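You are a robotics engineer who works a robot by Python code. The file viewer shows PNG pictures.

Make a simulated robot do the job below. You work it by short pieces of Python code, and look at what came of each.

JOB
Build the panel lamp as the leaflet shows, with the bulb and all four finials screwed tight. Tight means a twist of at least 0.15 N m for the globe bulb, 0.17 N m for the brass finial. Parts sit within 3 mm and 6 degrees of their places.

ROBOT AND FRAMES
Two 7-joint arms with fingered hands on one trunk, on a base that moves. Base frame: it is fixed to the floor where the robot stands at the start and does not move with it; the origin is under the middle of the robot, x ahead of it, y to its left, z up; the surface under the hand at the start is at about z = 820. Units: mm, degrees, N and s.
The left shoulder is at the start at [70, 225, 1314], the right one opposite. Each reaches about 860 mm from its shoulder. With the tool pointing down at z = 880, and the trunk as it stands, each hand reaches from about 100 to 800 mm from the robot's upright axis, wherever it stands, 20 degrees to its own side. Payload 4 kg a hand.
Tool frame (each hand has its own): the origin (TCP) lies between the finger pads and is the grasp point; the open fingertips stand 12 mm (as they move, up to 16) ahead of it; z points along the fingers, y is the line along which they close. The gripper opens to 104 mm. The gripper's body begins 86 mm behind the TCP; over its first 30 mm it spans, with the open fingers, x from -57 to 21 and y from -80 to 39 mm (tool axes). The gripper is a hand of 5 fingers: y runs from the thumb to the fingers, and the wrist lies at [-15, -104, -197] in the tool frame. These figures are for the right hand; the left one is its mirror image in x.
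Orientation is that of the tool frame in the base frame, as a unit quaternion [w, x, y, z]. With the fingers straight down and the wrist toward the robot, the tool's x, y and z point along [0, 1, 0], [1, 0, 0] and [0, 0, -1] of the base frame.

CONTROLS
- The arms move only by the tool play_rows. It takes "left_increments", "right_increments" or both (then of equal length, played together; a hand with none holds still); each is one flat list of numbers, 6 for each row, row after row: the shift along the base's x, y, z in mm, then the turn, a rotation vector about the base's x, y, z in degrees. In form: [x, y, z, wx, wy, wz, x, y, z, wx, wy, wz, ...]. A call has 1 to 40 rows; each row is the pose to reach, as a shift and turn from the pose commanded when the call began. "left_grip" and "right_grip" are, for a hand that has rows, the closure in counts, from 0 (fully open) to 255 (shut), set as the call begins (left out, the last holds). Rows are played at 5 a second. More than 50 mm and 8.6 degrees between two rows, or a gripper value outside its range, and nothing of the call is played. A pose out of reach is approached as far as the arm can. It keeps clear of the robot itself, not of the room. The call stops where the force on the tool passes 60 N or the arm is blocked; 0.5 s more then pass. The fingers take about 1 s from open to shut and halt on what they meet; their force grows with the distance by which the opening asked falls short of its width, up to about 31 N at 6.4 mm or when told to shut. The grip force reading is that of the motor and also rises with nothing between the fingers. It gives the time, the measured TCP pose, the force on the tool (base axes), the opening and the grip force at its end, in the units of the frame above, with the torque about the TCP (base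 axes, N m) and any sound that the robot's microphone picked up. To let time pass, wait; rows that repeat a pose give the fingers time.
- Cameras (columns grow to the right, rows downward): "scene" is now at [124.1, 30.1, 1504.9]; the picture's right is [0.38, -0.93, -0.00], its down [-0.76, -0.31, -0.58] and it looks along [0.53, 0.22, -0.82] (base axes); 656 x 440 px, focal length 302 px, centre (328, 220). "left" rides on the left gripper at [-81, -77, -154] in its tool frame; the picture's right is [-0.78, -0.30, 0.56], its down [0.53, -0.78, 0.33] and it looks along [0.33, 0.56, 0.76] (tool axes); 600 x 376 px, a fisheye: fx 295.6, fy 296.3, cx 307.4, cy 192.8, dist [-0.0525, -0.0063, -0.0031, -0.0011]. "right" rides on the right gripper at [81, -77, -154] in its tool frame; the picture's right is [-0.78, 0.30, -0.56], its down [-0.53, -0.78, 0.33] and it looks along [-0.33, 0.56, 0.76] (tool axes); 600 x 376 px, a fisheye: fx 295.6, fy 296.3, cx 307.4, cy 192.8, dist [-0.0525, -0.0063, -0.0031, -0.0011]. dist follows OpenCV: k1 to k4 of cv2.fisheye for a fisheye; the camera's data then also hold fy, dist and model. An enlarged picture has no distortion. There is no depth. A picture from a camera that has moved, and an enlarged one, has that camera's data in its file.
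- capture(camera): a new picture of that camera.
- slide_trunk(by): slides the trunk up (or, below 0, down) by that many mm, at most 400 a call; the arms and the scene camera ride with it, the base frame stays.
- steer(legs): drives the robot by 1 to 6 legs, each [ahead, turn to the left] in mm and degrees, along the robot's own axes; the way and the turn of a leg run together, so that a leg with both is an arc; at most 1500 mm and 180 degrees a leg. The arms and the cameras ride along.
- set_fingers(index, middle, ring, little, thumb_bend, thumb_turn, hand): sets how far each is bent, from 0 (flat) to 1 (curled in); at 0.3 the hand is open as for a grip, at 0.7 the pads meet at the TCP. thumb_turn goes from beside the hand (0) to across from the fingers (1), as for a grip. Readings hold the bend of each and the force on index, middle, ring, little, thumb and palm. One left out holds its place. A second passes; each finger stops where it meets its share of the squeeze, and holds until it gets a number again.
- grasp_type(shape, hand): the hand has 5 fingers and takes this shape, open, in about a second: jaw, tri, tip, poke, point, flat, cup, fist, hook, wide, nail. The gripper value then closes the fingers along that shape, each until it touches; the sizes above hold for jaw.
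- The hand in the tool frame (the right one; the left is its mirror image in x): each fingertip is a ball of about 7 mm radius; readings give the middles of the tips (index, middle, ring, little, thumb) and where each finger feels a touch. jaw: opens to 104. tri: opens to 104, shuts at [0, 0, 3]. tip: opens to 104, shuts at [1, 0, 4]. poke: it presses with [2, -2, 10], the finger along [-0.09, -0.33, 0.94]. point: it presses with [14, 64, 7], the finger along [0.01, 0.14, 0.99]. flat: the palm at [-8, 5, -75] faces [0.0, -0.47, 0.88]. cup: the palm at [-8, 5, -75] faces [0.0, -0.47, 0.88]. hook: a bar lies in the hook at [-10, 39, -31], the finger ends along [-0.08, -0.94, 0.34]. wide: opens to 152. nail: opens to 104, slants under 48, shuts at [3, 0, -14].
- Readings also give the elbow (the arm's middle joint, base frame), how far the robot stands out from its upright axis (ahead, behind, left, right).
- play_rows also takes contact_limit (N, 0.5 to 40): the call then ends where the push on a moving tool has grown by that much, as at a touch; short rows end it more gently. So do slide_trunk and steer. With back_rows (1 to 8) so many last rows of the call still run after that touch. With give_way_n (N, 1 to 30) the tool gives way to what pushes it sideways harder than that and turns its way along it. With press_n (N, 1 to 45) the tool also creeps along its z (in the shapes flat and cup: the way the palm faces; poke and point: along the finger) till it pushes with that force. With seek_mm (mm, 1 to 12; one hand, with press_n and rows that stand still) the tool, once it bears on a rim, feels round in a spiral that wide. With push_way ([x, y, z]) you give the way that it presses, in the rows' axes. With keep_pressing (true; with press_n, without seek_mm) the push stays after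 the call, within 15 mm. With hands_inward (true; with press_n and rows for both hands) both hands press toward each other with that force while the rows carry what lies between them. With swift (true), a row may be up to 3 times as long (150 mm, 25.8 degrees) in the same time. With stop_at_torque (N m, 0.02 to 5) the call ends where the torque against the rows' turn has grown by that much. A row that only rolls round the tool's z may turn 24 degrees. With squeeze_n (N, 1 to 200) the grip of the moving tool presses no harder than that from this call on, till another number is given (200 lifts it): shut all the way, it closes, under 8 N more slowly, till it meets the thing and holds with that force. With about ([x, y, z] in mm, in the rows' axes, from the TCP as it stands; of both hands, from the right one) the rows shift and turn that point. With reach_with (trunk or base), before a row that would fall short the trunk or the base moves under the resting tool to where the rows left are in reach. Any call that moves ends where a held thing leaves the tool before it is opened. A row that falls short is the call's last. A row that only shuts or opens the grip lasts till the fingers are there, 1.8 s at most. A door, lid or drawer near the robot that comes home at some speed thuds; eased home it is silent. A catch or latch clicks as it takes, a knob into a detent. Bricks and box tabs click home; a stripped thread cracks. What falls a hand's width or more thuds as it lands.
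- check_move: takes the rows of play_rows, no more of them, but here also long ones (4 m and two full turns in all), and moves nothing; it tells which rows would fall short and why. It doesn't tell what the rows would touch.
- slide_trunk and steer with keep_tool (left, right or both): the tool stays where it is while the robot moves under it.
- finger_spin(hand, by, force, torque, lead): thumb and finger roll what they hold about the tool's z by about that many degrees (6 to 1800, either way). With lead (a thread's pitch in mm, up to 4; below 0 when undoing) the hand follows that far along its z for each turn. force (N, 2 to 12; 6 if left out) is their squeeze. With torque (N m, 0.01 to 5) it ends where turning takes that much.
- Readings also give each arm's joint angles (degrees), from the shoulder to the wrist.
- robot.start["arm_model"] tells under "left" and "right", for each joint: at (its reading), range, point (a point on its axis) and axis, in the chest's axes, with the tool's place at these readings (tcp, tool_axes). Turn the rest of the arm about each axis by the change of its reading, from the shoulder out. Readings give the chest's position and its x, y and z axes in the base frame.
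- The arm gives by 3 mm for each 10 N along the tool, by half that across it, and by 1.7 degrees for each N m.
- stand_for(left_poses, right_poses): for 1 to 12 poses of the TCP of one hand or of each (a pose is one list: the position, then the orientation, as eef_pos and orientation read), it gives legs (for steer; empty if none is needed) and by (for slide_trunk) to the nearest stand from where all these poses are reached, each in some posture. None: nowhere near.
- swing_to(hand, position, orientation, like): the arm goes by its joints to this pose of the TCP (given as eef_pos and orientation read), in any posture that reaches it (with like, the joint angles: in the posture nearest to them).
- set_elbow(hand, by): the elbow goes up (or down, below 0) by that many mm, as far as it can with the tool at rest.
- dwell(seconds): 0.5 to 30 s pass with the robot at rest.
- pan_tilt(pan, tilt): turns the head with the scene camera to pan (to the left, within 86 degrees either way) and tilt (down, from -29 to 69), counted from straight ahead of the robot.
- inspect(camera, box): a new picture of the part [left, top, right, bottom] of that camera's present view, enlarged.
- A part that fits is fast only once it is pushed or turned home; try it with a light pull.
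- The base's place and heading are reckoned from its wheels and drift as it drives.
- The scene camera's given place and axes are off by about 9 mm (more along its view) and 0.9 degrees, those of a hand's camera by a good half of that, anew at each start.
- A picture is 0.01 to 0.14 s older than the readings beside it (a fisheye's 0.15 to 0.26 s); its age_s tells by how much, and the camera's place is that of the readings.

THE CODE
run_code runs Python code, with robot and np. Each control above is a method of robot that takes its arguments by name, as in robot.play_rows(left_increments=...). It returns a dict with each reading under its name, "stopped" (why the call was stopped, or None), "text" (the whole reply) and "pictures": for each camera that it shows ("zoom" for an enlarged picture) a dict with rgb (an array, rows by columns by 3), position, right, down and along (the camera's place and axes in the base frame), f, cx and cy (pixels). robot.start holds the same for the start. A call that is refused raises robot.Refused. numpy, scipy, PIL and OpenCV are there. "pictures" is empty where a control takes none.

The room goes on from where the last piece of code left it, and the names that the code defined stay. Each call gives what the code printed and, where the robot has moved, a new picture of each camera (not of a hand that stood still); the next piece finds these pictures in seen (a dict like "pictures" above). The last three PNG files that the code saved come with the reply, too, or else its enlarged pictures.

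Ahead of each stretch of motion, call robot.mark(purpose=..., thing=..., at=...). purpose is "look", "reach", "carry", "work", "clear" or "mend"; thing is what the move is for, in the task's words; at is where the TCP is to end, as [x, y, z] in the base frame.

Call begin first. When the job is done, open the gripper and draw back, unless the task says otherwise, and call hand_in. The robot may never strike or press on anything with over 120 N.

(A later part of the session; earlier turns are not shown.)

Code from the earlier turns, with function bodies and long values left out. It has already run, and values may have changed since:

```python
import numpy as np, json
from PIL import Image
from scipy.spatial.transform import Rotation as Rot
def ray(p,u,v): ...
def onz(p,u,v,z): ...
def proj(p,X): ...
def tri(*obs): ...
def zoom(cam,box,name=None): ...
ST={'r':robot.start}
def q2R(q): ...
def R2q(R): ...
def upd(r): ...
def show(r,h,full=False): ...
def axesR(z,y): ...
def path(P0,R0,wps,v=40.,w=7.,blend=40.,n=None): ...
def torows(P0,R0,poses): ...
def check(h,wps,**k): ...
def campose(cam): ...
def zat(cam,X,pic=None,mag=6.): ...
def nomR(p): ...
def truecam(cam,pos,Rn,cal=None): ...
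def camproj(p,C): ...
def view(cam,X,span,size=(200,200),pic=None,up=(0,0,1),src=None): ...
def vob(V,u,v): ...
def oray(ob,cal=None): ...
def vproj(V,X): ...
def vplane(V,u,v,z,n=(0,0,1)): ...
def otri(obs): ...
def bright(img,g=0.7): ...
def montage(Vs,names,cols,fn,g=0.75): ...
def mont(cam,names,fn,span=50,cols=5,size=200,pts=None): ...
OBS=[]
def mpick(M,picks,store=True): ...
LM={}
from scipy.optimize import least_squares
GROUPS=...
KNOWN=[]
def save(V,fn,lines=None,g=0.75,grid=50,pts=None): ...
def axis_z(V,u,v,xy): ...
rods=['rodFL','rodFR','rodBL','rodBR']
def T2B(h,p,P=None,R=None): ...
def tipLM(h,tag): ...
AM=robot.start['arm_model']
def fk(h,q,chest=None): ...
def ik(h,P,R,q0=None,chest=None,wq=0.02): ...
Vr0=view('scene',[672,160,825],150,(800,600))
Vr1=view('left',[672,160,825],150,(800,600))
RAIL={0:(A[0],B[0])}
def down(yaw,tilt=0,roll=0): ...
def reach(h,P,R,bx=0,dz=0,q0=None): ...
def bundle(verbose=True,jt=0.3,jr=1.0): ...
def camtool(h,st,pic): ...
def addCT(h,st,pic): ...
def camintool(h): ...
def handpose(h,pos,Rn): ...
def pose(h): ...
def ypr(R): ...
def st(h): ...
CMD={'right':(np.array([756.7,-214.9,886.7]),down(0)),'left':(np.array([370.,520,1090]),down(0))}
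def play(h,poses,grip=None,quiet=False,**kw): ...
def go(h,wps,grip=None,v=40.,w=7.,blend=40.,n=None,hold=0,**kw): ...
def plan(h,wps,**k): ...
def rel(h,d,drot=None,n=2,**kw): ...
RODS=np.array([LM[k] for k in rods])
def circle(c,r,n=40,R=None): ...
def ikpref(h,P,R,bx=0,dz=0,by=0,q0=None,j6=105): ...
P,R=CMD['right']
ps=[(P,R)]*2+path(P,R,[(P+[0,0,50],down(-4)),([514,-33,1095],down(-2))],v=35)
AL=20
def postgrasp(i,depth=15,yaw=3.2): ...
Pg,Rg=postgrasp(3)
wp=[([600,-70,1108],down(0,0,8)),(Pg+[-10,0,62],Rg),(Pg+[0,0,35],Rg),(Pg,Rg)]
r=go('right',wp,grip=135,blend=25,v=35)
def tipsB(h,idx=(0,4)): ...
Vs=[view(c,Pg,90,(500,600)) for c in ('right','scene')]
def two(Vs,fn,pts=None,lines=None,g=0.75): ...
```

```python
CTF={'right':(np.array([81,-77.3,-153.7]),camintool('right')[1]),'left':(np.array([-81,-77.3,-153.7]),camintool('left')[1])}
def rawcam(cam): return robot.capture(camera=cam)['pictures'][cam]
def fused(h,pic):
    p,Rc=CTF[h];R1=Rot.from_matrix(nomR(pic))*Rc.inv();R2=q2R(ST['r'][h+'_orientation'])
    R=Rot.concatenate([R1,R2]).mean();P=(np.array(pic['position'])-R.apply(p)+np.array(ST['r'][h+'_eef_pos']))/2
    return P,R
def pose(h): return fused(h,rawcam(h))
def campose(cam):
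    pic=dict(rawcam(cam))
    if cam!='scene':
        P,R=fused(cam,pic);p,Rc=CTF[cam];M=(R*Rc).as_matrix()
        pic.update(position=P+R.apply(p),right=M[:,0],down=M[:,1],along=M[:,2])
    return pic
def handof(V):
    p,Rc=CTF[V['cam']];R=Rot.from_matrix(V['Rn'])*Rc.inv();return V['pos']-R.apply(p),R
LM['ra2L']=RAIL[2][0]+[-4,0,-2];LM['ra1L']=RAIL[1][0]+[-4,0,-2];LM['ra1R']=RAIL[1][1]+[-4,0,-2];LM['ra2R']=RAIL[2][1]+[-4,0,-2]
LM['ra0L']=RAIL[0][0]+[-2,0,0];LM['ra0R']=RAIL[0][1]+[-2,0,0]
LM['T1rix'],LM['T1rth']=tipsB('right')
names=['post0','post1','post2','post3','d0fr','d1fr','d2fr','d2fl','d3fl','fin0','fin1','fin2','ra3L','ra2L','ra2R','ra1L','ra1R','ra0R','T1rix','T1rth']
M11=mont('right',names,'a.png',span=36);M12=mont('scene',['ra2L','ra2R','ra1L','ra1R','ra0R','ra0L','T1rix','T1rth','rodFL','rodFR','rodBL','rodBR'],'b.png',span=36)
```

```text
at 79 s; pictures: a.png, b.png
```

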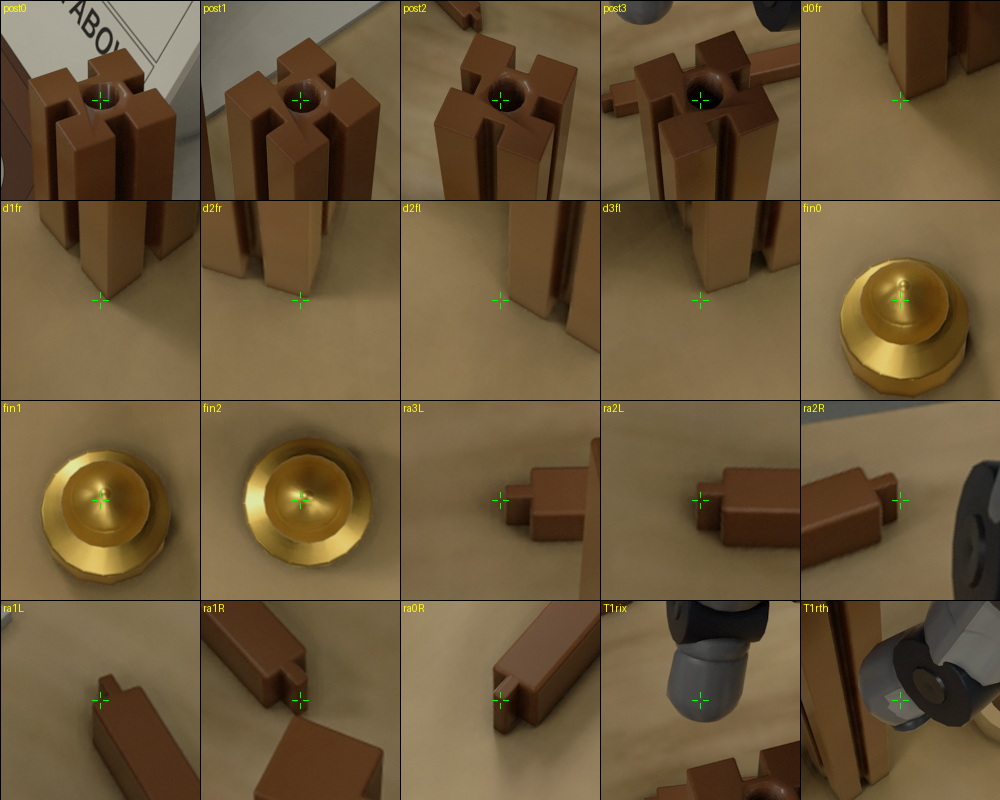

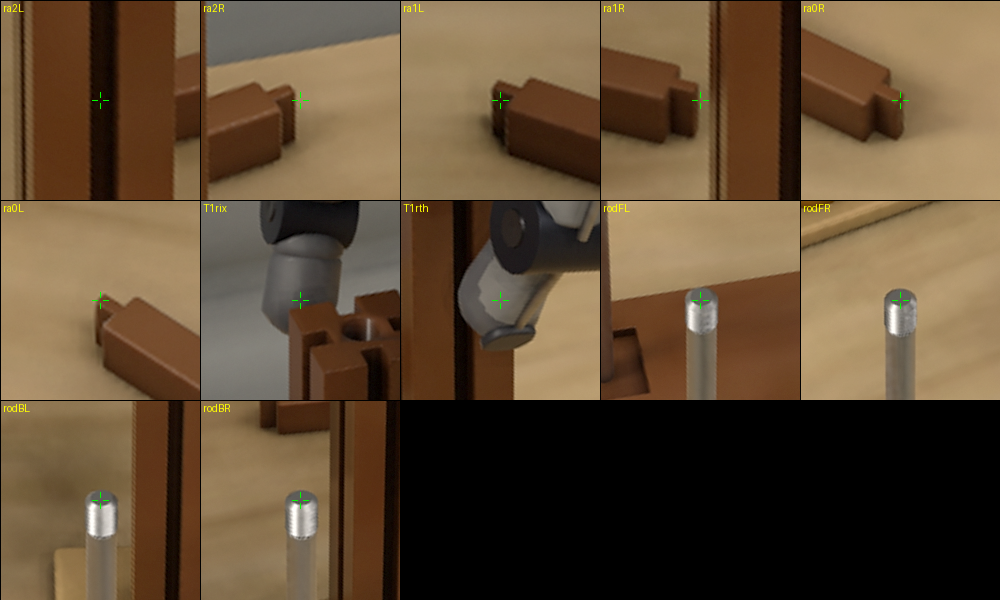

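```python
o=mpick(M11,dict(post0=(102,95),post1=(302,94),post2=(506,92),post3=(704,92),d0fr=(908,98),d1fr=(108,298),d2fr=(309,297),d2fl=(509,297),d3fl=(707,292),fin0=(904,301),fin1=(105,502),fin2=(308,499),ra3L=(505,492),ra2L=(697,489),ra2R=(895,476),ra1L=(104,676),ra1R=(302,680),ra0R=(499,693),T1rix=(706,684),T1rth=(902,686)))
for k in('fin0','fin1','fin2'):o[k]['sig']=0.7
o=mpick(M12,dict(ra2R=(293,88),ra1L=(497,84),ra1R=(698,87),ra0R=(900,94),ra0L=(99,297),T1rix=(301,296),T1rth=(503,295),rodFL=(701,297),rodFR=(900,297),rodBL=(101,497),rodBR=(301,497)))
for k in('T1rix','T1rth'):
    for a in range(3): KNOWN.append((k,a,LM[k][a],0.8))
for V,n,uv in [(Vr0,'ra0L',(111,196)),(Vr0,'ra0R',(626,473)),(Vr1,'ra0L',(104,381)),(Vr1,'ra0R',(722,281))]:
    ob=vob(V,*uv);ob['name']=n;OBS.append(ob)
GROUPS[-1]+=['ra0L','ra0R','ra1L','ra1R','ra2L','ra2R']
bundle(('rod','post','fin','ra','T1','d3'),jt=0.6,jr=1.5)
print(tipsB('right'))
```

```text
scene mrad/mm [ -6.1 -16.7  -9.4  -6.9   4.4 -10. ] sd [1.5 1.4 1.3 1.1 0.9 0.8]
left mrad/mm [-4.5 -1.3 10.2 -0.8 -1.1 -2.8] sd [1.9 2.1 1.6 0.8 0.8 0.9]
right mrad/mm [ 2.6 -6.8  3.1 -7.9 -5.2  0.9] sd [1.4 1.3 1.3 0.6 0.6 0.8]
rms 0.23 cost 48.7 [('post0', 'left', 1.2), ('fhBR', 'left', 0.7), ('rodBR', 'left', 0.5), ('p0R', 'scene', 0.5), ('T0lix', 'scene', 0.5), ('fhFL', 'right', 0.5), ('T0rmi', 'right', 0.5), ('c2fl', 'right', 0.4)]
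  jit left [ 291.2  440.7 1244.1] [ 0.1 -0.3  0.2 -0.6 -0.4 -0.5]
  jit left [ 447.7   50.2 1262.9] [-0.1  0.3 -0.2  1.1  0.8  0.3]
  jit right [ 375.7 -103.8 1230. ] [-0.4  0.7 -1.7 -0.6 -0.5  1.3]
  jit right [ 433.8   52.4 1127.3] [ 0.  -0.3  1.2 -0.1 -0.7  0.2]
  jit right [ 679.3 -136.9 1097.5] [ 0.8 -0.1  1.7  0.4  0.1 -0.9]
  jit right [ 689.9 -131.7 1184.4] [-0.2  0.4 -1.2  0.8  1.3 -0.1]
  jit scene [ 123.8   30.  1503.9] [ 0.  -0.1 -0.1  0.  -0.1  0.2]
  jit scene [ 123.9   30.2 1505.6] [ 0.1  0.1  0.4  0.2  0.5 -0.1]
  jit scene [ 124.    30.3 1505.6] [-0.3  0.1 -0.2 -0.1 -0.2  0.2]
T1rix [ 799.7 -147.3 1008.3] [0.6 0.5 0.6]
T1rth [ 735.3 -150.8 1009.7] [0.6 0.5 0.6]
d3fl [ 756.3 -139.8  826.8] [0.8 0.5 1. ]
d3fr [ 757.  -159.5  826.8] [0.8 0.6 1. ]
fin0 [697.   -0.1 845.7] [0.8 0.6 1.1]
fin1 [702.5 -57.5 845.7] [0.8 0.6 1.1]
fin2 [ 712.4 -112.3  845.7] [0.9 0.7 1.1]
fin3 [ 685.3 -169.3  845.7] [1.  0.8 1.1]
post0 [ 756.6   31.  1023.5] [0.8 0.5 0.7]
post1 [ 760.1  -29.1 1023.5] [0.8 0.5 0.7]
post2 [ 763.3  -89.1 1023.4] [0.7 0.5 0.7]
post3 [ 766.9 -149.1 1023.5] [0.8 0.5 0.7]
ra0L [679.2 218.5 830.5] [0.8 0.5 1. ]
ra0R [635.  110.6 830.5] [0.7 0.5 1. ]
ra1L [924.   81.7 830.5] [1.2 0.7 1. ]
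ra1R [876.9 -25.  830.5] [1.1 0.6 1. ]
ra2L [935.2 -47.  830.5] [1.2 0.7 1. ]
ra2R [ 966.5 -159.5  830.5] [1.3 0.7 1. ]
ra3L [ 869.  -142.6  830.5] [1.  0.6 1. ]
ra3R [ 858.3 -259.2  830.5] [1.1 0.8 1. ]
rodBL [ 564.8   44.3 1058.6] [0.7 0.5 0.7]
rodBR [ 586.1  -84.2 1058.6] [0.7 0.5 0.7]
rodFL [ 436.1   23.  1058.7] [0.5 0.5 0.7]
rodFR [ 457.6 -105.7 1058.6] [0.6 0.5 0.7]
[array([ 799.3, -147. , 1008.1]), array([ 735. , -150.4, 1009.5])]
at 79 s; pictures: none, as the robot has not moved
```

```python
r=rel('right',[0,-0.3,0],n=2,grip=255,squeeze_n=9)
print(r.get('right_touch'))
Vs=[view('right',LM['post3']-[0,0,80],110,(500,700),up=(1,0,0)),view('scene',LM['post3']-[0,0,95],140,(500,700))]
def sq(c,yaw,h=10,R=None):
    R=R or Rot.from_euler('z',yaw,degrees=True);return np.array(c)+R.apply([[-h,-h,0],[h,-h,0],[h,h,0],[-h,h,0],[-h,-h,0]])
two(Vs,'a.png',lines=[sq(LM['post3'],3.2),sq(LM['post3']-[0,0,197],3.2)])
```

```text
t 81.1 stopped: None
  eef_pos [766.8, -150.2, 1012.2] | contact_force [0.4, -0.1, 0.4] | wrist_torque [0.0, 0.01, 0.04] | opening 13.3 | grasp_force 8.7 | finger forces [8.4, 0.0, 0.1, 0.0, 8.4, 0.0] | joint angles [60.1, 11.4, -28.1, 43.0, 43.7, -58.2, 10.8]
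   ["right joints allow a turn about the tool's z of: [50.0, -30.0]"]
  pose right [ 767.3 -149.9 1011.7] yaw,tilt,roll [2.95, -0.01, 20.31] tips [[0.4, 12.7, 3.5], [-7.6, -2.6, -52.2], [-0.6, -18.2, 2.8]]
[[1.4, 7.6, 4.1], None, None, None, [1.1, -12.7, 4.0]]
at 81 s; pictures: scene, right, a.png
```

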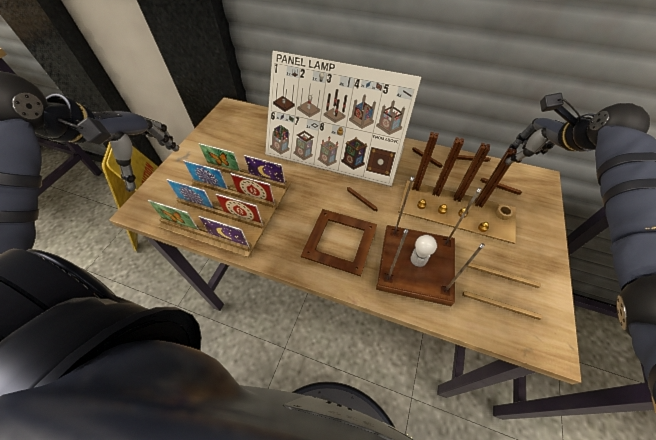

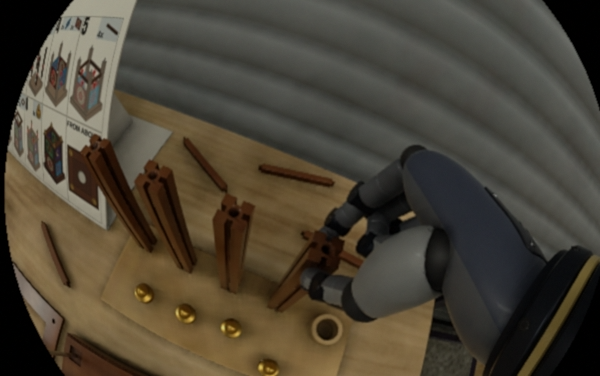

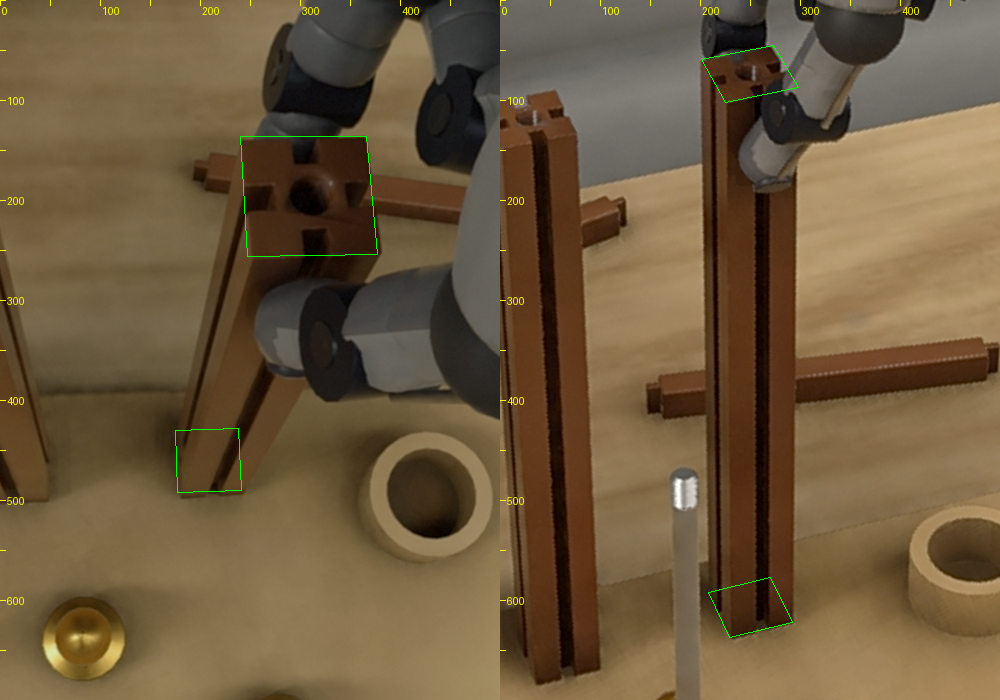

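```python
def Rz(a): return Rot.from_euler('z',a,degrees=True)
def baseyaw():
    ex=(LM['rodBL']-LM['rodFL']+LM['rodBR']-LM['rodFR'])/2;ey=(LM['rodFL']-LM['rodFR']+LM['rodBL']-LM['rodBR'])/2
    return (np.degrees(np.arctan2(ex[1],ex[0]))+np.degrees(np.arctan2(-ey[0],ey[1])))/2
BY=baseyaw();print(BY)
PL=197.
def carry_post(i,rod,gap=12,dry=False):
    Pc,Rc=CMD['right'];bot=LM['post%d'%i]-[0,0,PL];dR=Rz(BY-3.2)
    Pt=LM[rod]+[0,0,gap]+dR.apply(Pc-bot);Rt=dR*Rc
    mid=np.array([675,Pc[1]*0.75+Pt[1]*0.25,Pt[2]+2])
    wp=[(Pc+[-3,0,60],Rc),(mid,Rz(2)*Rc),(Pt+[0,0,3],Rt),(Pt,Rt)]
    ps=path(Pc,Rc,wp,v=38,blend=35)
    for P,R in ps:
        b=P+(R*Rc.inv()).apply(bot-Pc);d=np.linalg.norm(RODS[:,:2]-b[:2],axis=1).min()
        if d<45 and b[2]<1066: print('LOW',b,d)
    check('right',wp,v=38,blend=35)
    if dry: return
    robot.mark(purpose='carry',thing='post',at=(Pt-[0,0,gap+211]).tolist())
    return play('right',ps)
RODS=np.array([LM[k] for k in rods])
Vin=view('right',LM['post3']-[0,0,PL],60,(500,500),up=(1,0,0));Ph,Rh=handof(Vin)
INH=(Rh.inv().apply(LM['post3']-[0,0,PL]-Ph),Rh.inv()*Rz(3.2))
carry_post(3,'rodBL',dry=True)
```

```text
9.452563117405496
14 rows: every row is in reach
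right fingertips at the last pose, as now bent (base frame): [[577.0, 47.0, 1253.0], [567.0, 17.0, 1303.0], [566.0, -2.0, 1306.0], [568.0, -14.0, 1307.0], [548.0, 41.0, 1254.0]]
at 81 s; pictures: scene, 370_zoom.png
```

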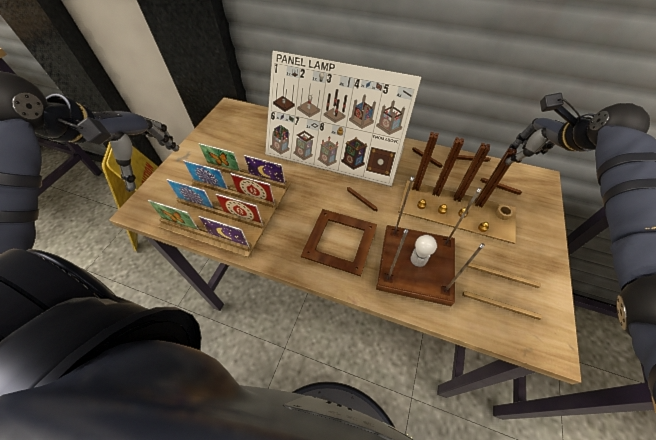

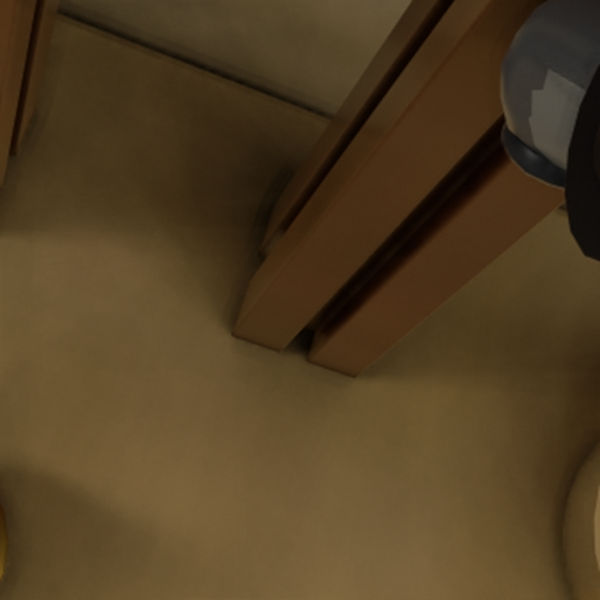

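```python
r=carry_post(3,'rodBL')
def postnow():
    P,R=pose('right');return P+R.apply(INH[0]),R*INH[1]
def look_post(rod,fn='a.png'):
    b,Rb=postnow();tip=LM[rod];print('model foot',b,'off',b-tip)
    Vs=[view('right',tip+[-8,0,0],50,(500,600),up=(1,0,0)),view('scene',tip,50,(500,600))]
    two(Vs,fn,lines=[sq(b,0,R=Rb),(circle(tip,3),(255,0,0)),(np.array([tip+[0,3,0],tip+[0,3,-200]]),(255,0,0)),(np.array([tip+[0,-3,0],tip+[0,-3,-200]]),(255,0,0))])
    return Vs
Vs=look_post('rodBL')
Mr=mont('right',rods,'b.png',span=20,cols=4,size=250)
```

```text
14 rows: every row is in reach
right fingertips at the last pose, as now bent (base frame): [[577.0, 47.0, 1253.0], [567.0, 17.0, 1303.0], [566.0, -2.0, 1306.0], [568.0, -14.0, 1307.0], [548.0, 41.0, 1254.0]]
t 84.4 stopped: None
  eef_pos [565.9, 43.5, 1256.0] | contact_force [0.3, 0.0, -0.3] | wrist_torque [0.05, -0.01, 0.0] | opening 14.0 | grasp_force 9.3 | finger forces [9.1, 0.1, 0.0, 0.0, 9.1, 0.1] | joint angles [75.2, 12.7, -48.3, 96.7, 51.2, -94.4, 61.6]
   ["right joints allow a turn about the tool's z of: [110.0, -140.0]"]
  pose right [ 566.    43.1 1256.3] yaw,tilt,roll [8.9, 0.08, 19.9] tips [[0.4, 12.7, 3.5], [-8.3, -1.6, -58.3], [1.5, -19.1, 3.2]]
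model foot [ 566.    42.6 1071.1] off [ 1.2 -1.7 12.5]
at 84 s; pictures: scene, right, a.png, b.png
```

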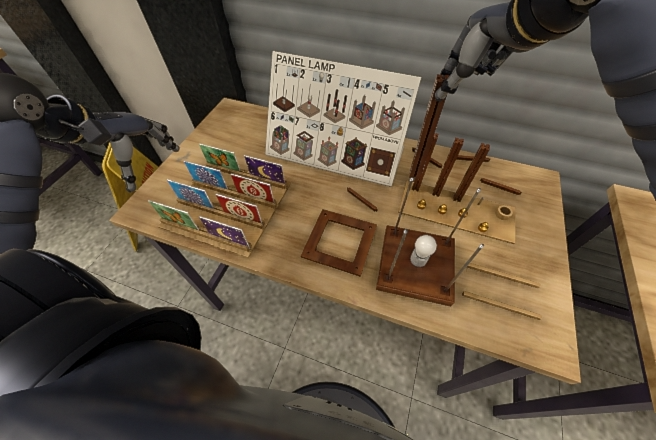

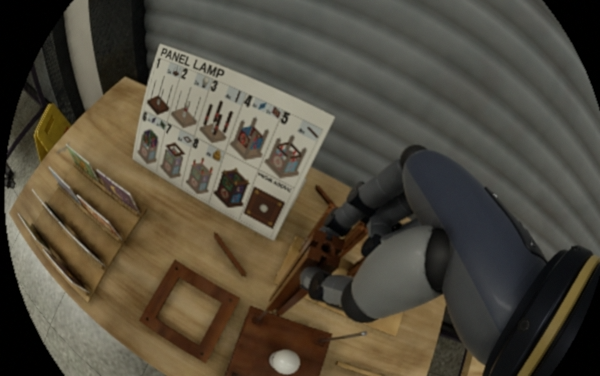

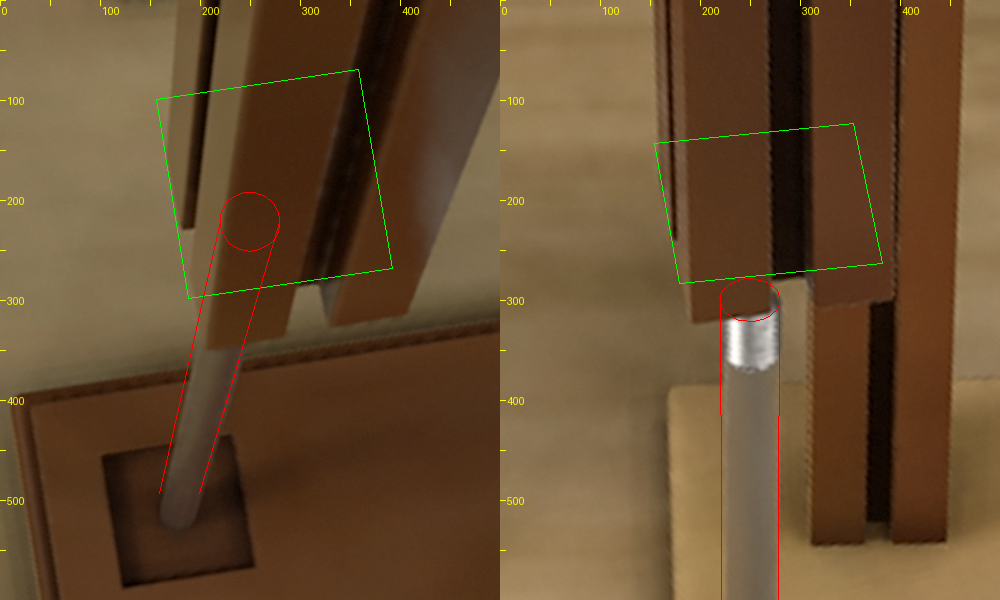

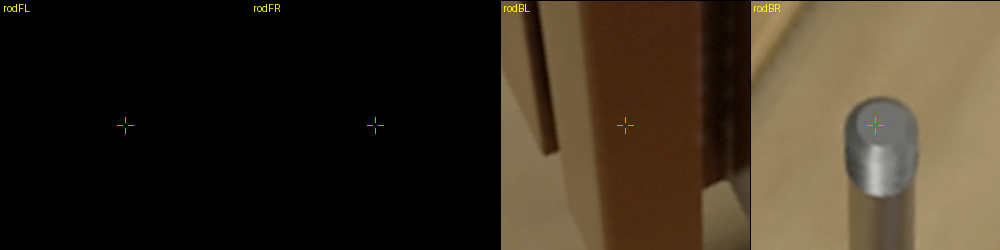

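```python
A,e=otri([vob(Vs[0],206,350),vob(Vs[1],191,323)]);B,e2=otri([vob(Vs[0],408,314),vob(Vs[1],393,301)]);print(A,e,B,e2,np.linalg.norm(A-B))
def look_top(fn='a.png'):
    b,Rb=postnow();t=b+Rb.apply([0,0,PL])
    Vt=[view('right',t,40,(500,500),up=(1,0,0)),view('scene',t-[0,0,10],60,(500,500))]
    two(Vt,fn,lines=[sq(t,0,R=Rb)],g=0.55);print('model top',t);return Vt
Vt=look_top()
```

```text
[ 549.6   49.4 1070.7] [0.2, 0.2] [ 553.3   29.9 1070.5] [0.2, 0.2] 19.93974230369787
model top [ 565.5   44.  1268.1]
at 84 s; pictures: a.png
```

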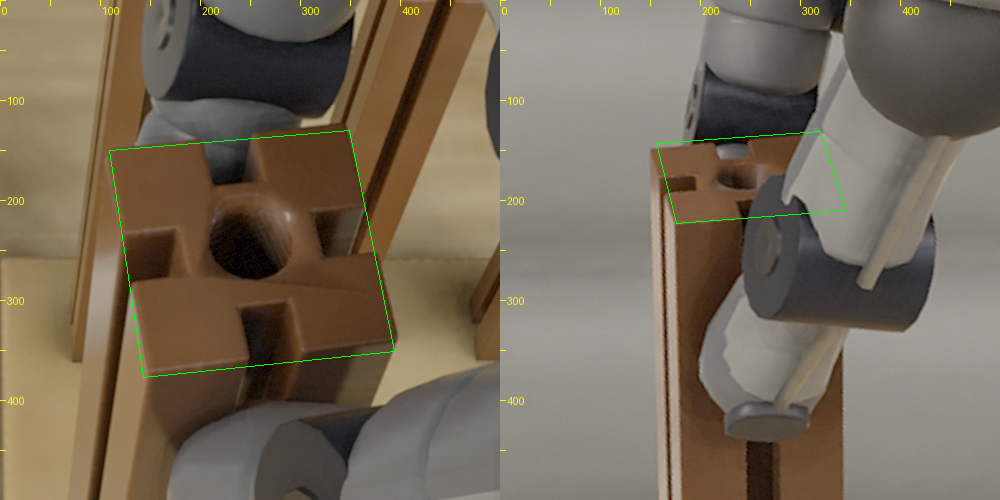

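```python
def fit_post(Vs,fl,fr,Vt,tc):
    global INH
    A,e=otri([vob(Vs[0],*fl[0]),vob(Vs[1],*fl[1])]);B,e2=otri([vob(Vs[0],*fr[0]),vob(Vs[1],*fr[1])])
    zb=postnow()[0][2];zf=((A[2]+B[2])/2+zb)/2
    A0,B0=vplane(Vs[0],*fl[0],zf),vplane(Vs[0],*fr[0],zf)
    T=np.array([vplane(Vt[0],*q,zf+PL) for q in tc])  # back-left, back-right, front-right, front-left
    ey=(T[0]-T[1]+T[3]-T[2]);ex=(T[0]-T[3]+T[1]-T[2]);d=A0-B0
    yaws=np.degrees([np.arctan2(-ey[0],ey[1]),np.arctan2(ex[1],ex[0]),np.arctan2(-d[0],d[1])]);yaw=yaws.mean()
    foot=(A0+B0+A+B)/4;foot[2]=zf;foot=foot+Rz(yaw).apply([10,0,0]);top=T.mean(0)
    Rp=axesR(top-foot,Rz(yaw).apply([0,1,0]))
    print('foot',foot,'top',top,'yaws',yaws,'res',e,e2,'z tri/model',(A[2]+B[2])/2,zb)
    P,R=pose('right');INH=(R.inv().apply(foot-P),R.inv()*Rp)
def align_post(rod,gap,extra=(0,0)):
    P,R=pose('right');b,Rb=postnow();dR=Rz(BY)*Rb.inv();tgt=LM[rod]+[extra[0],extra[1],gap]
    Pn=tgt+dR.apply(P-b);Pc,Rc=CMD['right'];print('shift',Pn-P,'turn',np.degrees(dR.as_rotvec()))
    return Pc+(Pn-P),dR*Rc
fit_post(Vs,[(206,350),(191,323)],[(408,314),(393,301)],Vt,[(110,148),(347,124),(398,341),(147,372)])
r=go('right',[align_post('rodBL',4)],n=4)
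Vs=look_post('rodBL')
```

```text
foot [ 561.3   41.4 1070.9] top [ 566.2   43.8 1267.9] yaws [10.5 10.4 10.8] res [0.2, 0.2] [0.2, 0.2] z tri/model 1070.5939445682138 1071.1229708279363
shift [-1.1  0.6 -8.2] turn [ 0.7 -1.4 -1.1]
t 85.4 stopped: None
  eef_pos [564.4, 43.1, 1249.2] | contact_force [0.0, 0.3, 0.2] | wrist_torque [0.02, 0.03, -0.02] | opening 14.0 | grasp_force 9.1 | finger forces [9.2, 0.0, 0.0, 0.1, 9.0, 0.0] | joint angles [73.5, 13.4, -48.7, 98.7, 49.2, -93.4, 63.2]
   ["right joints allow a turn about the tool's z of: [120.0, -140.0]"]
  pose right [ 563.8   43.4 1248.8] yaw,tilt,roll [8.06, 1.15, 20.64] tips [[0.4, 12.7, 3.5], [-8.3, -1.6, -58.3], [1.5, -19.1, 3.2]]
model foot [ 562.1   44.6 1063.3] off [-2.7  0.3  4.6]
at 85 s; pictures: scene, right, a.png
```

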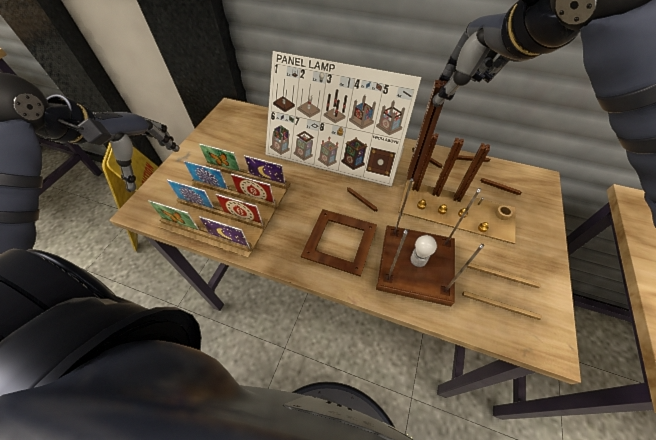

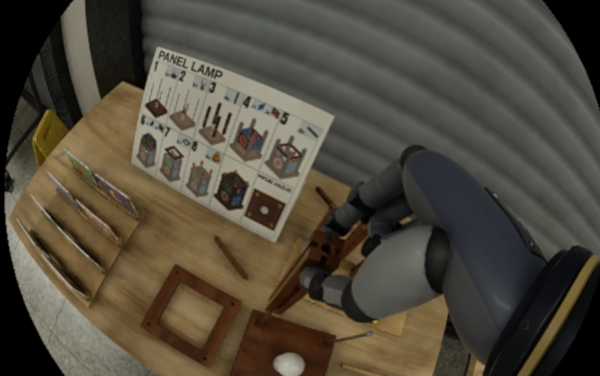

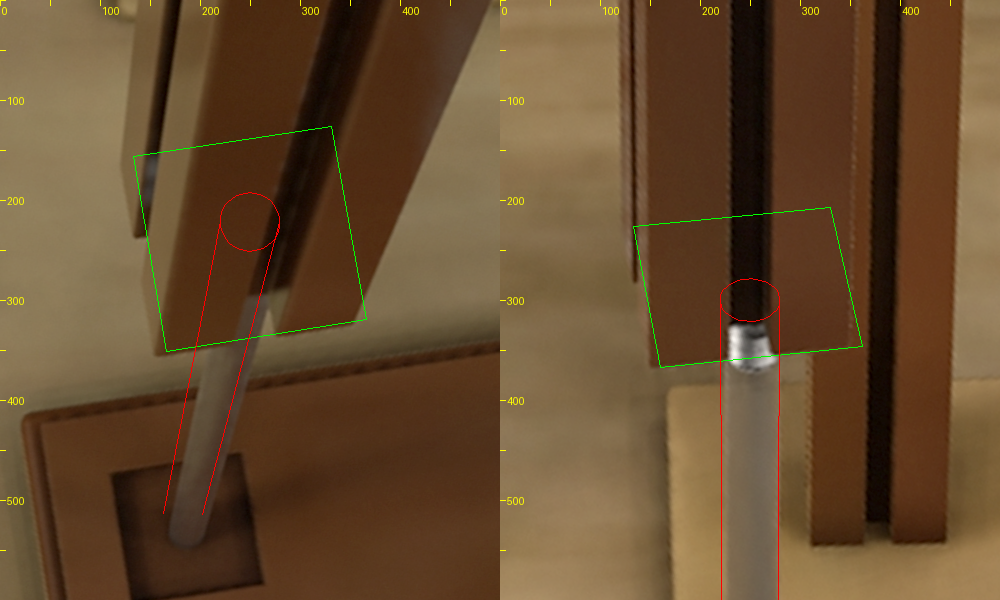

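```python
ZPK=846.
def foot_off(Vs,rod,fl,fr,rodR=None,rodS=None,zb=None):
    """offset of the post's foot from the rod, each camera corrected by where it sees the rod"""
    tip=LM[rod];d0=np.zeros(2);d1=np.zeros(2)
    if rodR is not None: d0=np.array(rodR)-vproj(Vs[0],[tip[0],tip[1],ZPK])[0]
    if rodS is not None: d1=np.array([rodS-vproj(Vs[1],tip)[0][0],0])
    a0,b0=np.array(fl[0])-d0,np.array(fr[0])-d0;a1,b1=np.array(fl[1])-d1,np.array(fr[1])-d1
    A,e=otri([vob(Vs[0],*a0),vob(Vs[1],*a1)]);B,e2=otri([vob(Vs[0],*b0),vob(Vs[1],*b1)])
    zb=postnow()[0][2] if zb is None else zb
    d=A-B;yaw=np.degrees(np.arctan2(-d[0],d[1]));f=Rz(BY).apply([10,0,0])
    c=(A+B)/2+f-tip;c0=(vplane(Vs[0],*a0,zb)+vplane(Vs[0],*b0,zb))/2+f-tip;c1=(vplane(Vs[1],*a1,zb)+vplane(Vs[1],*b1,zb))/2+f-tip
    print('pix corr',d0,d1,'tri',c,'right',c0,'scene',c1,'yaw',yaw.round(1),e,e2)
    return np.array([0.7*c0[0]+0.3*c1[0],0.5*c0[1]+0.5*c1[1],c[2]])
c=foot_off(Vs,'rodBL',[(156,355),(149,366)],[(355,324),(352,346)],(187,531),252)
r=rel('right',[-c[0],-c[1],-1.5],n=3)
Vs=look_post('rodBL')
```

```text
pix corr [7.  5.2] [2. 0.] tri [-2.5  1.7  4.6] right [-2.6  2.   4.6] scene [-2.5  1.5  4.6] yaw 9.7 [0.2, 0.2] [0.3, 0.3]
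t 86.2 stopped: None
  eef_pos [567.4, 43.1, 1247.0] | contact_force [-0.3, -1.0, -0.3] | wrist_torque [-0.01, -0.01, 0.01] | opening 13.9 | grasp_force 9.0 | finger forces [8.6, 0.1, 0.1, 0.0, 8.3, 0.0] | joint angles [73.5, 13.5, -48.6, 98.4, 49.3, -93.2, 62.7]
   ["right joints allow a turn about the tool's z of: [120.0, -140.0]"]
  pose right [ 567.1   42.8 1247.2] yaw,tilt,roll [7.97, 1.14, 20.47] tips [[0.4, 12.7, 3.5], [-8.3, -1.6, -58.3], [1.5, -19.1, 3.2]]
model foot [ 565.5   43.5 1061.7] off [ 0.7 -0.8  3.1]
at 86 s; pictures: scene, a.png
```

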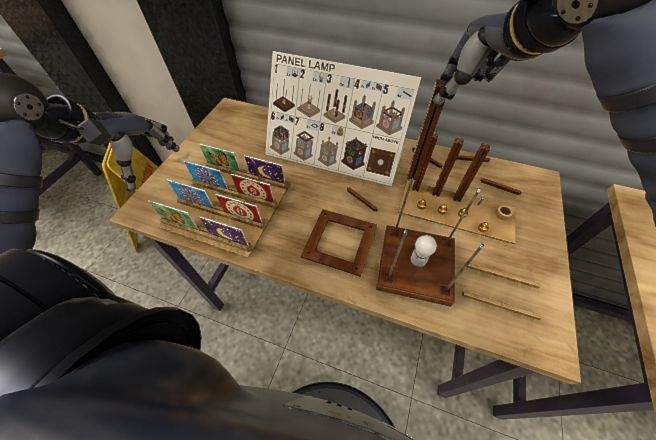

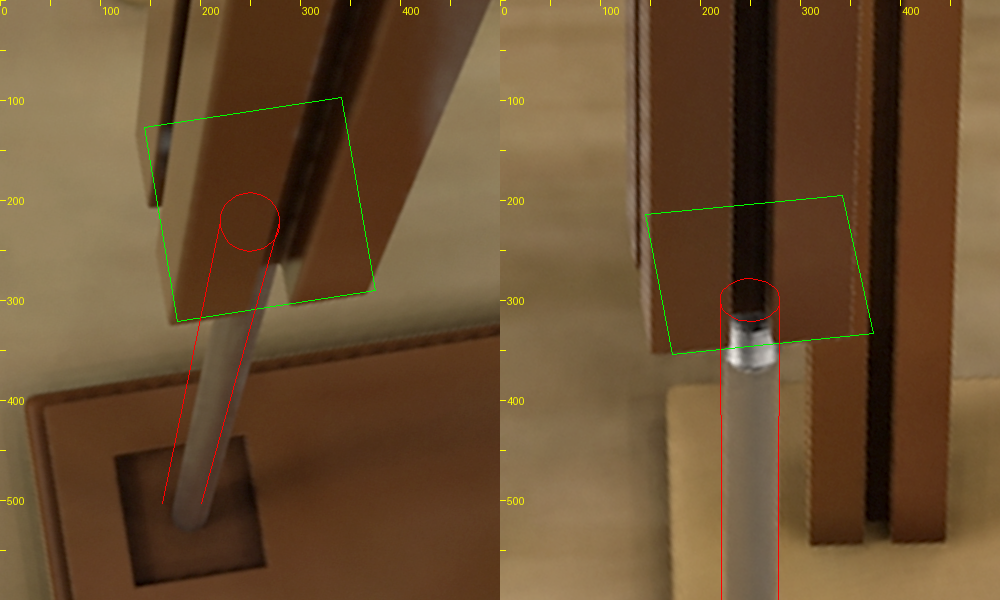

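```python
c=foot_off(Vs,'rodBL',[(170,325),(152,353)],[(368,293),(355,334)],(190,513),251)
P,R=CMD['right'];d=np.array([-c[0]*0.6,-c[1]*0.6,0])
ps=[(P+d*min(1,(k+1)/2)+[0,0,-z],R) for k,z in enumerate([0.7,1.7,3,4.5,6,8,10,12.5,15])]
r=play('right',ps,contact_limit=3)
Vs=look_post('rodBL')
```

```text
pix corr [10.4 -1.6] [1. 0.] tri [0.  1.  3.8] right [0.2 0.9 3.1] scene [0.8 1.2 3.1] yaw 10.1 [0.2, 0.2] [0.0, 0.0]
t 88.4 stopped: None
  eef_pos [566.4, 42.2, 1230.6] | contact_force [-0.4, 0.8, -0.1] | wrist_torque [-0.01, 0.04, -0.01] | opening 13.9 | grasp_force 9.0 | finger forces [8.5, 0.0, 0.1, 0.1, 8.3, 0.0] | joint angles [71.5, 14.1, -49.3, 99.3, 48.1, -92.0, 62.8]
   ["right joints allow a turn about the tool's z of: [130.0, -150.0]"]
  pose right [ 566.7   42.3 1231.1] yaw,tilt,roll [7.88, 1.05, 20.51] tips [[0.4, 12.7, 3.5], [-8.3, -1.6, -58.3], [1.5, -19.1, 3.2]]
model foot [ 564.8   43.  1045.5] off [ -0.1  -1.3 -13.1]
at 88 s; pictures: scene, right, a.png
```

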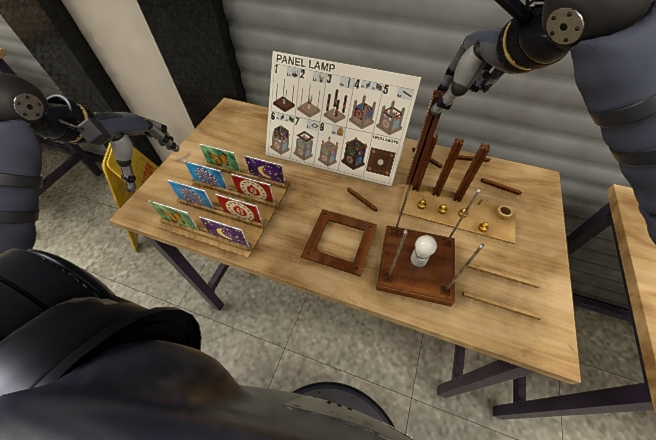

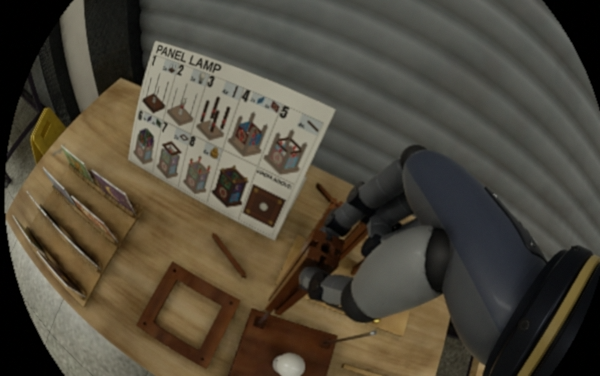

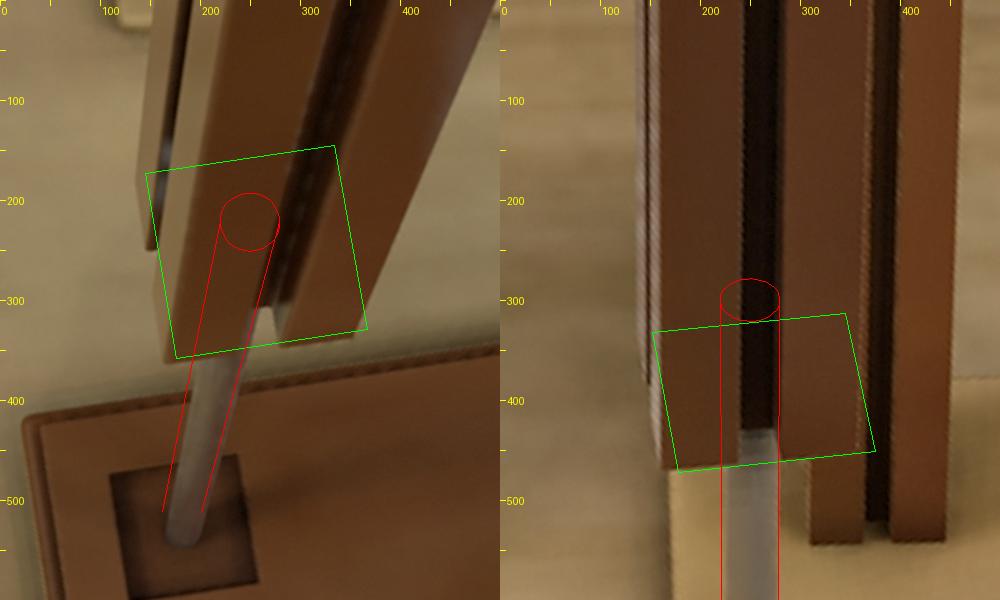

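```python
def slide_post(rod,lim=4.5,dyaw=0):
    b,Rb=postnow();t=b+Rb.apply([0,0,PL]);d=np.r_[LM[rod][:2]-t[:2],0];P,R=CMD['right']
    up=Rb.apply([0,0,1]);rv=np.cross(up,[0,0,1]);print('top off',-d,'lean',np.degrees(rv))
    D=b[2]-ZPK+3;zs=list(np.linspace(0,D-13,14)[1:])+list(np.linspace(D-13,D,6)[1:])
    ps=[(P+d*min(1,z/80)+[0,0,-z],Rz(dyaw*min(1,z/80))*Rot.from_rotvec(rv*min(1,z/80))*R) for z in zs]
    r=play('right',ps,contact_limit=lim);b,Rb=postnow();print('model foot',b)
    tip=LM[rod];ft=np.array([tip[0],tip[1],852])
    Vs=[view('right',tip-[0,0,10],50,(400,500),up=(1,0,0)),view('scene',tip-[0,0,10],50,(400,500)),view('scene',ft,50,(400,500))]
    two(Vs,'a.png',lines=[sq(np.r_[tip[:2],ZPK+PL],BY),(circle(tip,3),(255,0,0))]);return Vs
Vs=slide_post('rodBL',dyaw=-0.3)
```

```text
top off [ 1.9 -1.5 -0. ] lean [-0.1 -0.6  0. ]
t 97.3 stopped: None
  eef_pos [565.1, 43.4, 1030.3] | contact_force [0.5, -0.9, 3.3] | wrist_torque [-0.01, 0.04, 0.01] | opening 15.1 | grasp_force 9.5 | finger forces [10.1, 0.0, 0.0, 0.0, 9.0, 0.0] | joint angles [50.4, 19.0, -59.1, 99.4, 30.9, -70.9, 63.4]
   ["right joints allow a turn about the tool's z of: [150.0, -160.0]"]
  pose right [ 565.1   43.5 1030.9] yaw,tilt,roll [7.48, 2.21, 20.75] tips [[0.4, 12.7, 3.5], [-8.3, -1.6, -58.3], [1.5, -19.1, 3.2]]
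model foot [566.8  45.5 845.4]
at 97 s; pictures: scene, right, a.png
```

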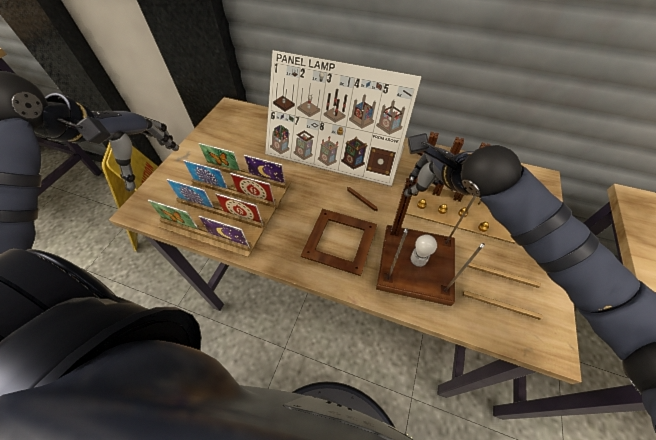

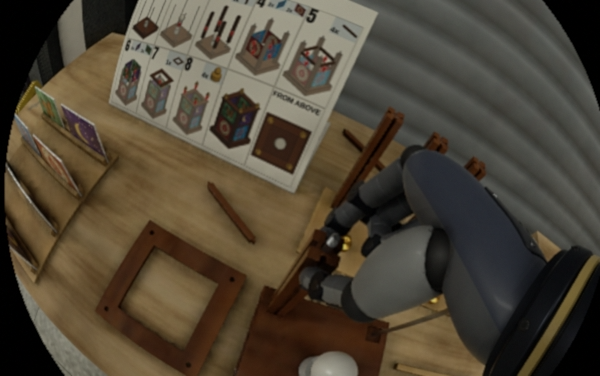

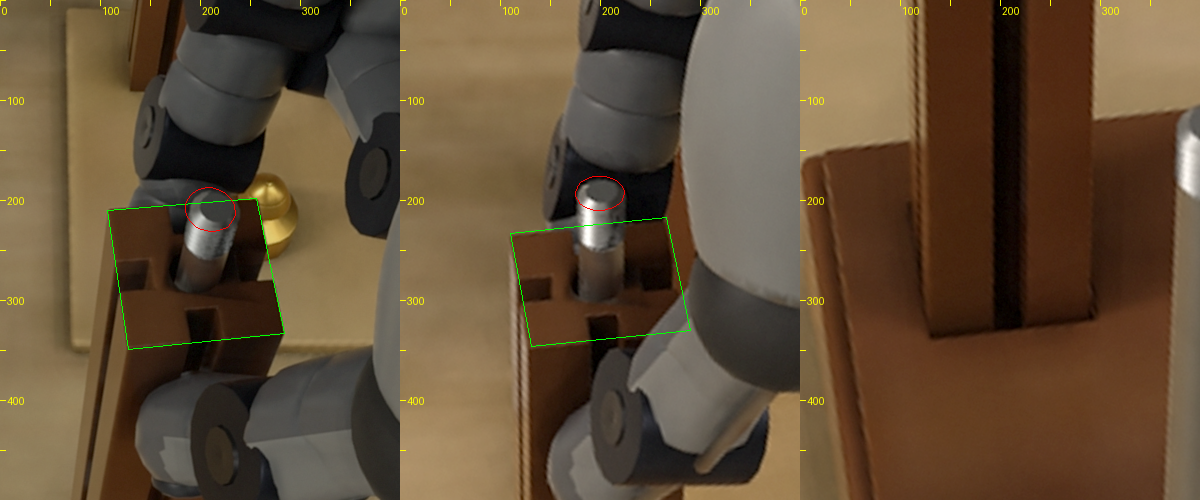

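```python
def next_post(i):
    P,R=CMD['right'];Pg,Rg=postgrasp(i)
    robot.mark(purpose='clear',thing='post',at=[P[0],P[1],1095])
    ps=[(P,R)]+path(P,R,[(P+[0,0,60],R)],v=30)[:2]
    wp=[(P+[0,0,65],R),(Pg+[-25,0,80],Rg),(Pg+[0,0,42],Rg),(Pg,Rg)]
    rows=path(P,R,wp,v=35,blend=22);ps=[(P,R)]*2+rows
    c=robot.check_move(right_increments=torows(P,R,ps));print(c['text'].split('\n')[0])
    if 'every row is in reach' not in c['text']: print(c['text']);return
    robot.mark(purpose='reach',thing='post',at=Pg.tolist())
    r=play('right',ps,grip=140)
    Vs=[view(c,Pg,90,(500,600)) for c in ('right','scene')]
    two(Vs,'a.png',pts=tipsB('right'),lines=[sq(LM['post%d'%i],3.2)])
    t=tipsB('right');print('pinch centre - post',(t[0]+t[1])/2-LM['post%d'%i])
next_post(2)
```

```text
every row is in reach
t 101.8 stopped: None
  eef_pos [764.3, -89.3, 1012.8] | contact_force [-0.9, 0.2, -0.6] | wrist_torque [-0.02, 0.01, 0.01] | opening 45.9 | grasp_force 0.1 | finger forces [0.1, 0.0, 0.0, 0.1, 0.0, 0.0] | joint angles [64.6, 12.0, -49.5, 44.4, 52.9, -52.6, 24.2]
   ["right joints allow a turn about the tool's z of: [50.0, -30.0]"]
  pose right [ 763.5  -89.  1013.1] yaw,tilt,roll [3.07, -0.09, 19.97] tips [[0.0, 30.6, 3.6], [-8.7, -4.7, -47.9], [0.4, -31.7, 2.9]]
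pinch centre - post [ -0.4   1.4 -13.3]
at 102 s; pictures: scene, right, a.png
```

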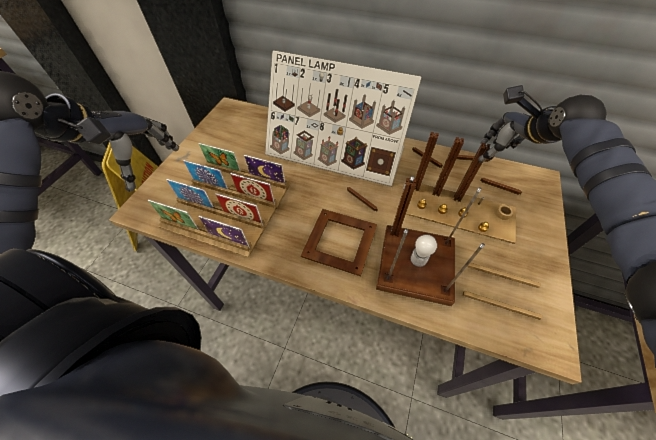

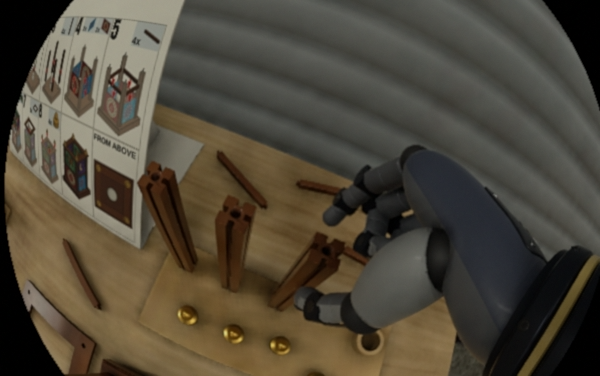

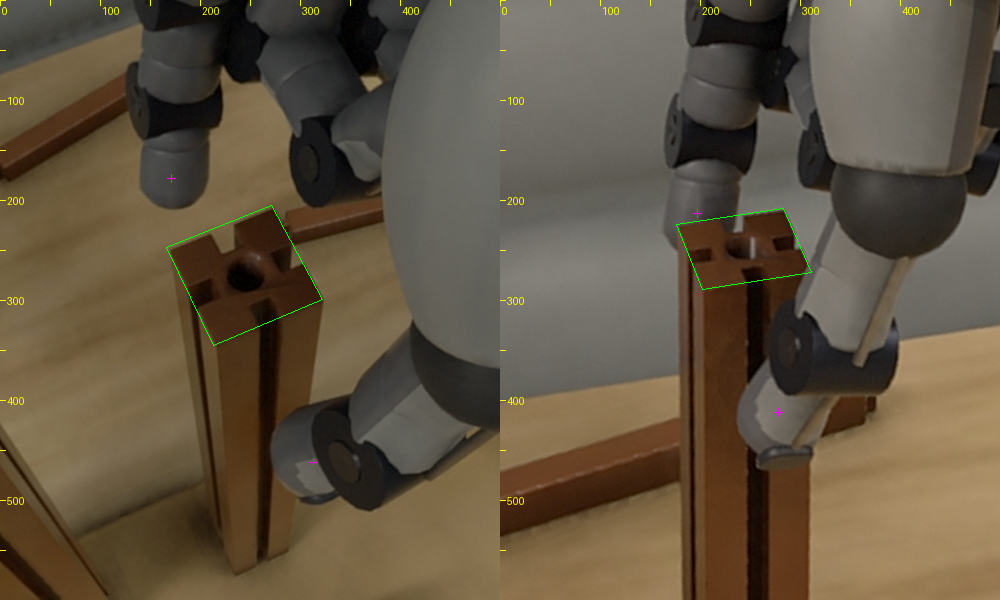

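```python
def grip_post(i,d):
    global INH
    r=rel('right',d,n=2,grip=255,squeeze_n=9)
    P,R=pose('right');INH=(R.inv().apply(LM['post%d'%i]-[0,0,PL]-P),R.inv()*Rz(3.2))
    return 11<r['right_opening']<18 and r['right_grasp_force']>6
def look_both(rod):
    global Vs,Vt
    Vs=look_post(rod);Vt=look_top('b.png')
if grip_post(2,[0,-1.0,-1.5]):
    r=carry_post(2,'rodBR',gap=20);look_both('rodBR')
```

```text
t 104.0 stopped: None
  eef_pos [763.6, -91.1, 1009.8] | contact_force [-0.4, 0.0, 0.6] | wrist_torque [0.0, -0.02, 0.0] | opening 13.0 | grasp_force 9.3 | finger forces [9.8, 0.0, 0.0, 0.1, 9.6, 0.1] | joint angles [64.4, 12.1, -49.5, 44.5, 52.9, -52.4, 24.2]
   ["right joints allow a turn about the tool's z of: [50.0, -30.0]"]
  pose right [ 763.5  -91.  1010.1] yaw,tilt,roll [2.88, -0.06, 19.94] tips [[1.3, 11.4, 4.5], [-8.3, -2.8, -53.7], [0.1, -19.2, 3.1]]
12 rows: every row is in reach
right fingertips at the last pose, as now bent (base frame): [[597.0, -82.0, 1260.0], [588.0, -113.0, 1311.0], [587.0, -131.0, 1313.0], [588.0, -144.0, 1314.0], [567.0, -88.0, 1260.0]]
t 106.8 stopped: None
  eef_pos [586.5, -85.4, 1263.1] | contact_force [-0.8, -0.3, -0.2] | wrist_torque [0.01, 0.02, 0.0] | opening 13.0 | grasp_force 8.9 | finger forces [9.8, 0.0, 0.0, 0.1, 9.5, 0.0] | joint angles [73.3, 30.1, -42.4, 99.0, 62.5, -91.2, 50.1]
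   ["right joints allow a turn about the tool's z of: [130.0, -120.0]"]
  pose right [ 587.1  -85.5 1262.8] yaw,tilt,roll [9.13, 0.04, 20.12] tips [[1.3, 11.4, 4.5], [-8.8, -2.5, -57.9], [0.1, -19.2, 3.1]]
model foot [ 586.9  -83.  1079.2] off [ 0.7  1.2 20.5]
model top [ 586.6  -83.7 1276.2]
at 107 s; pictures: scene, right, a.png, b.png
```

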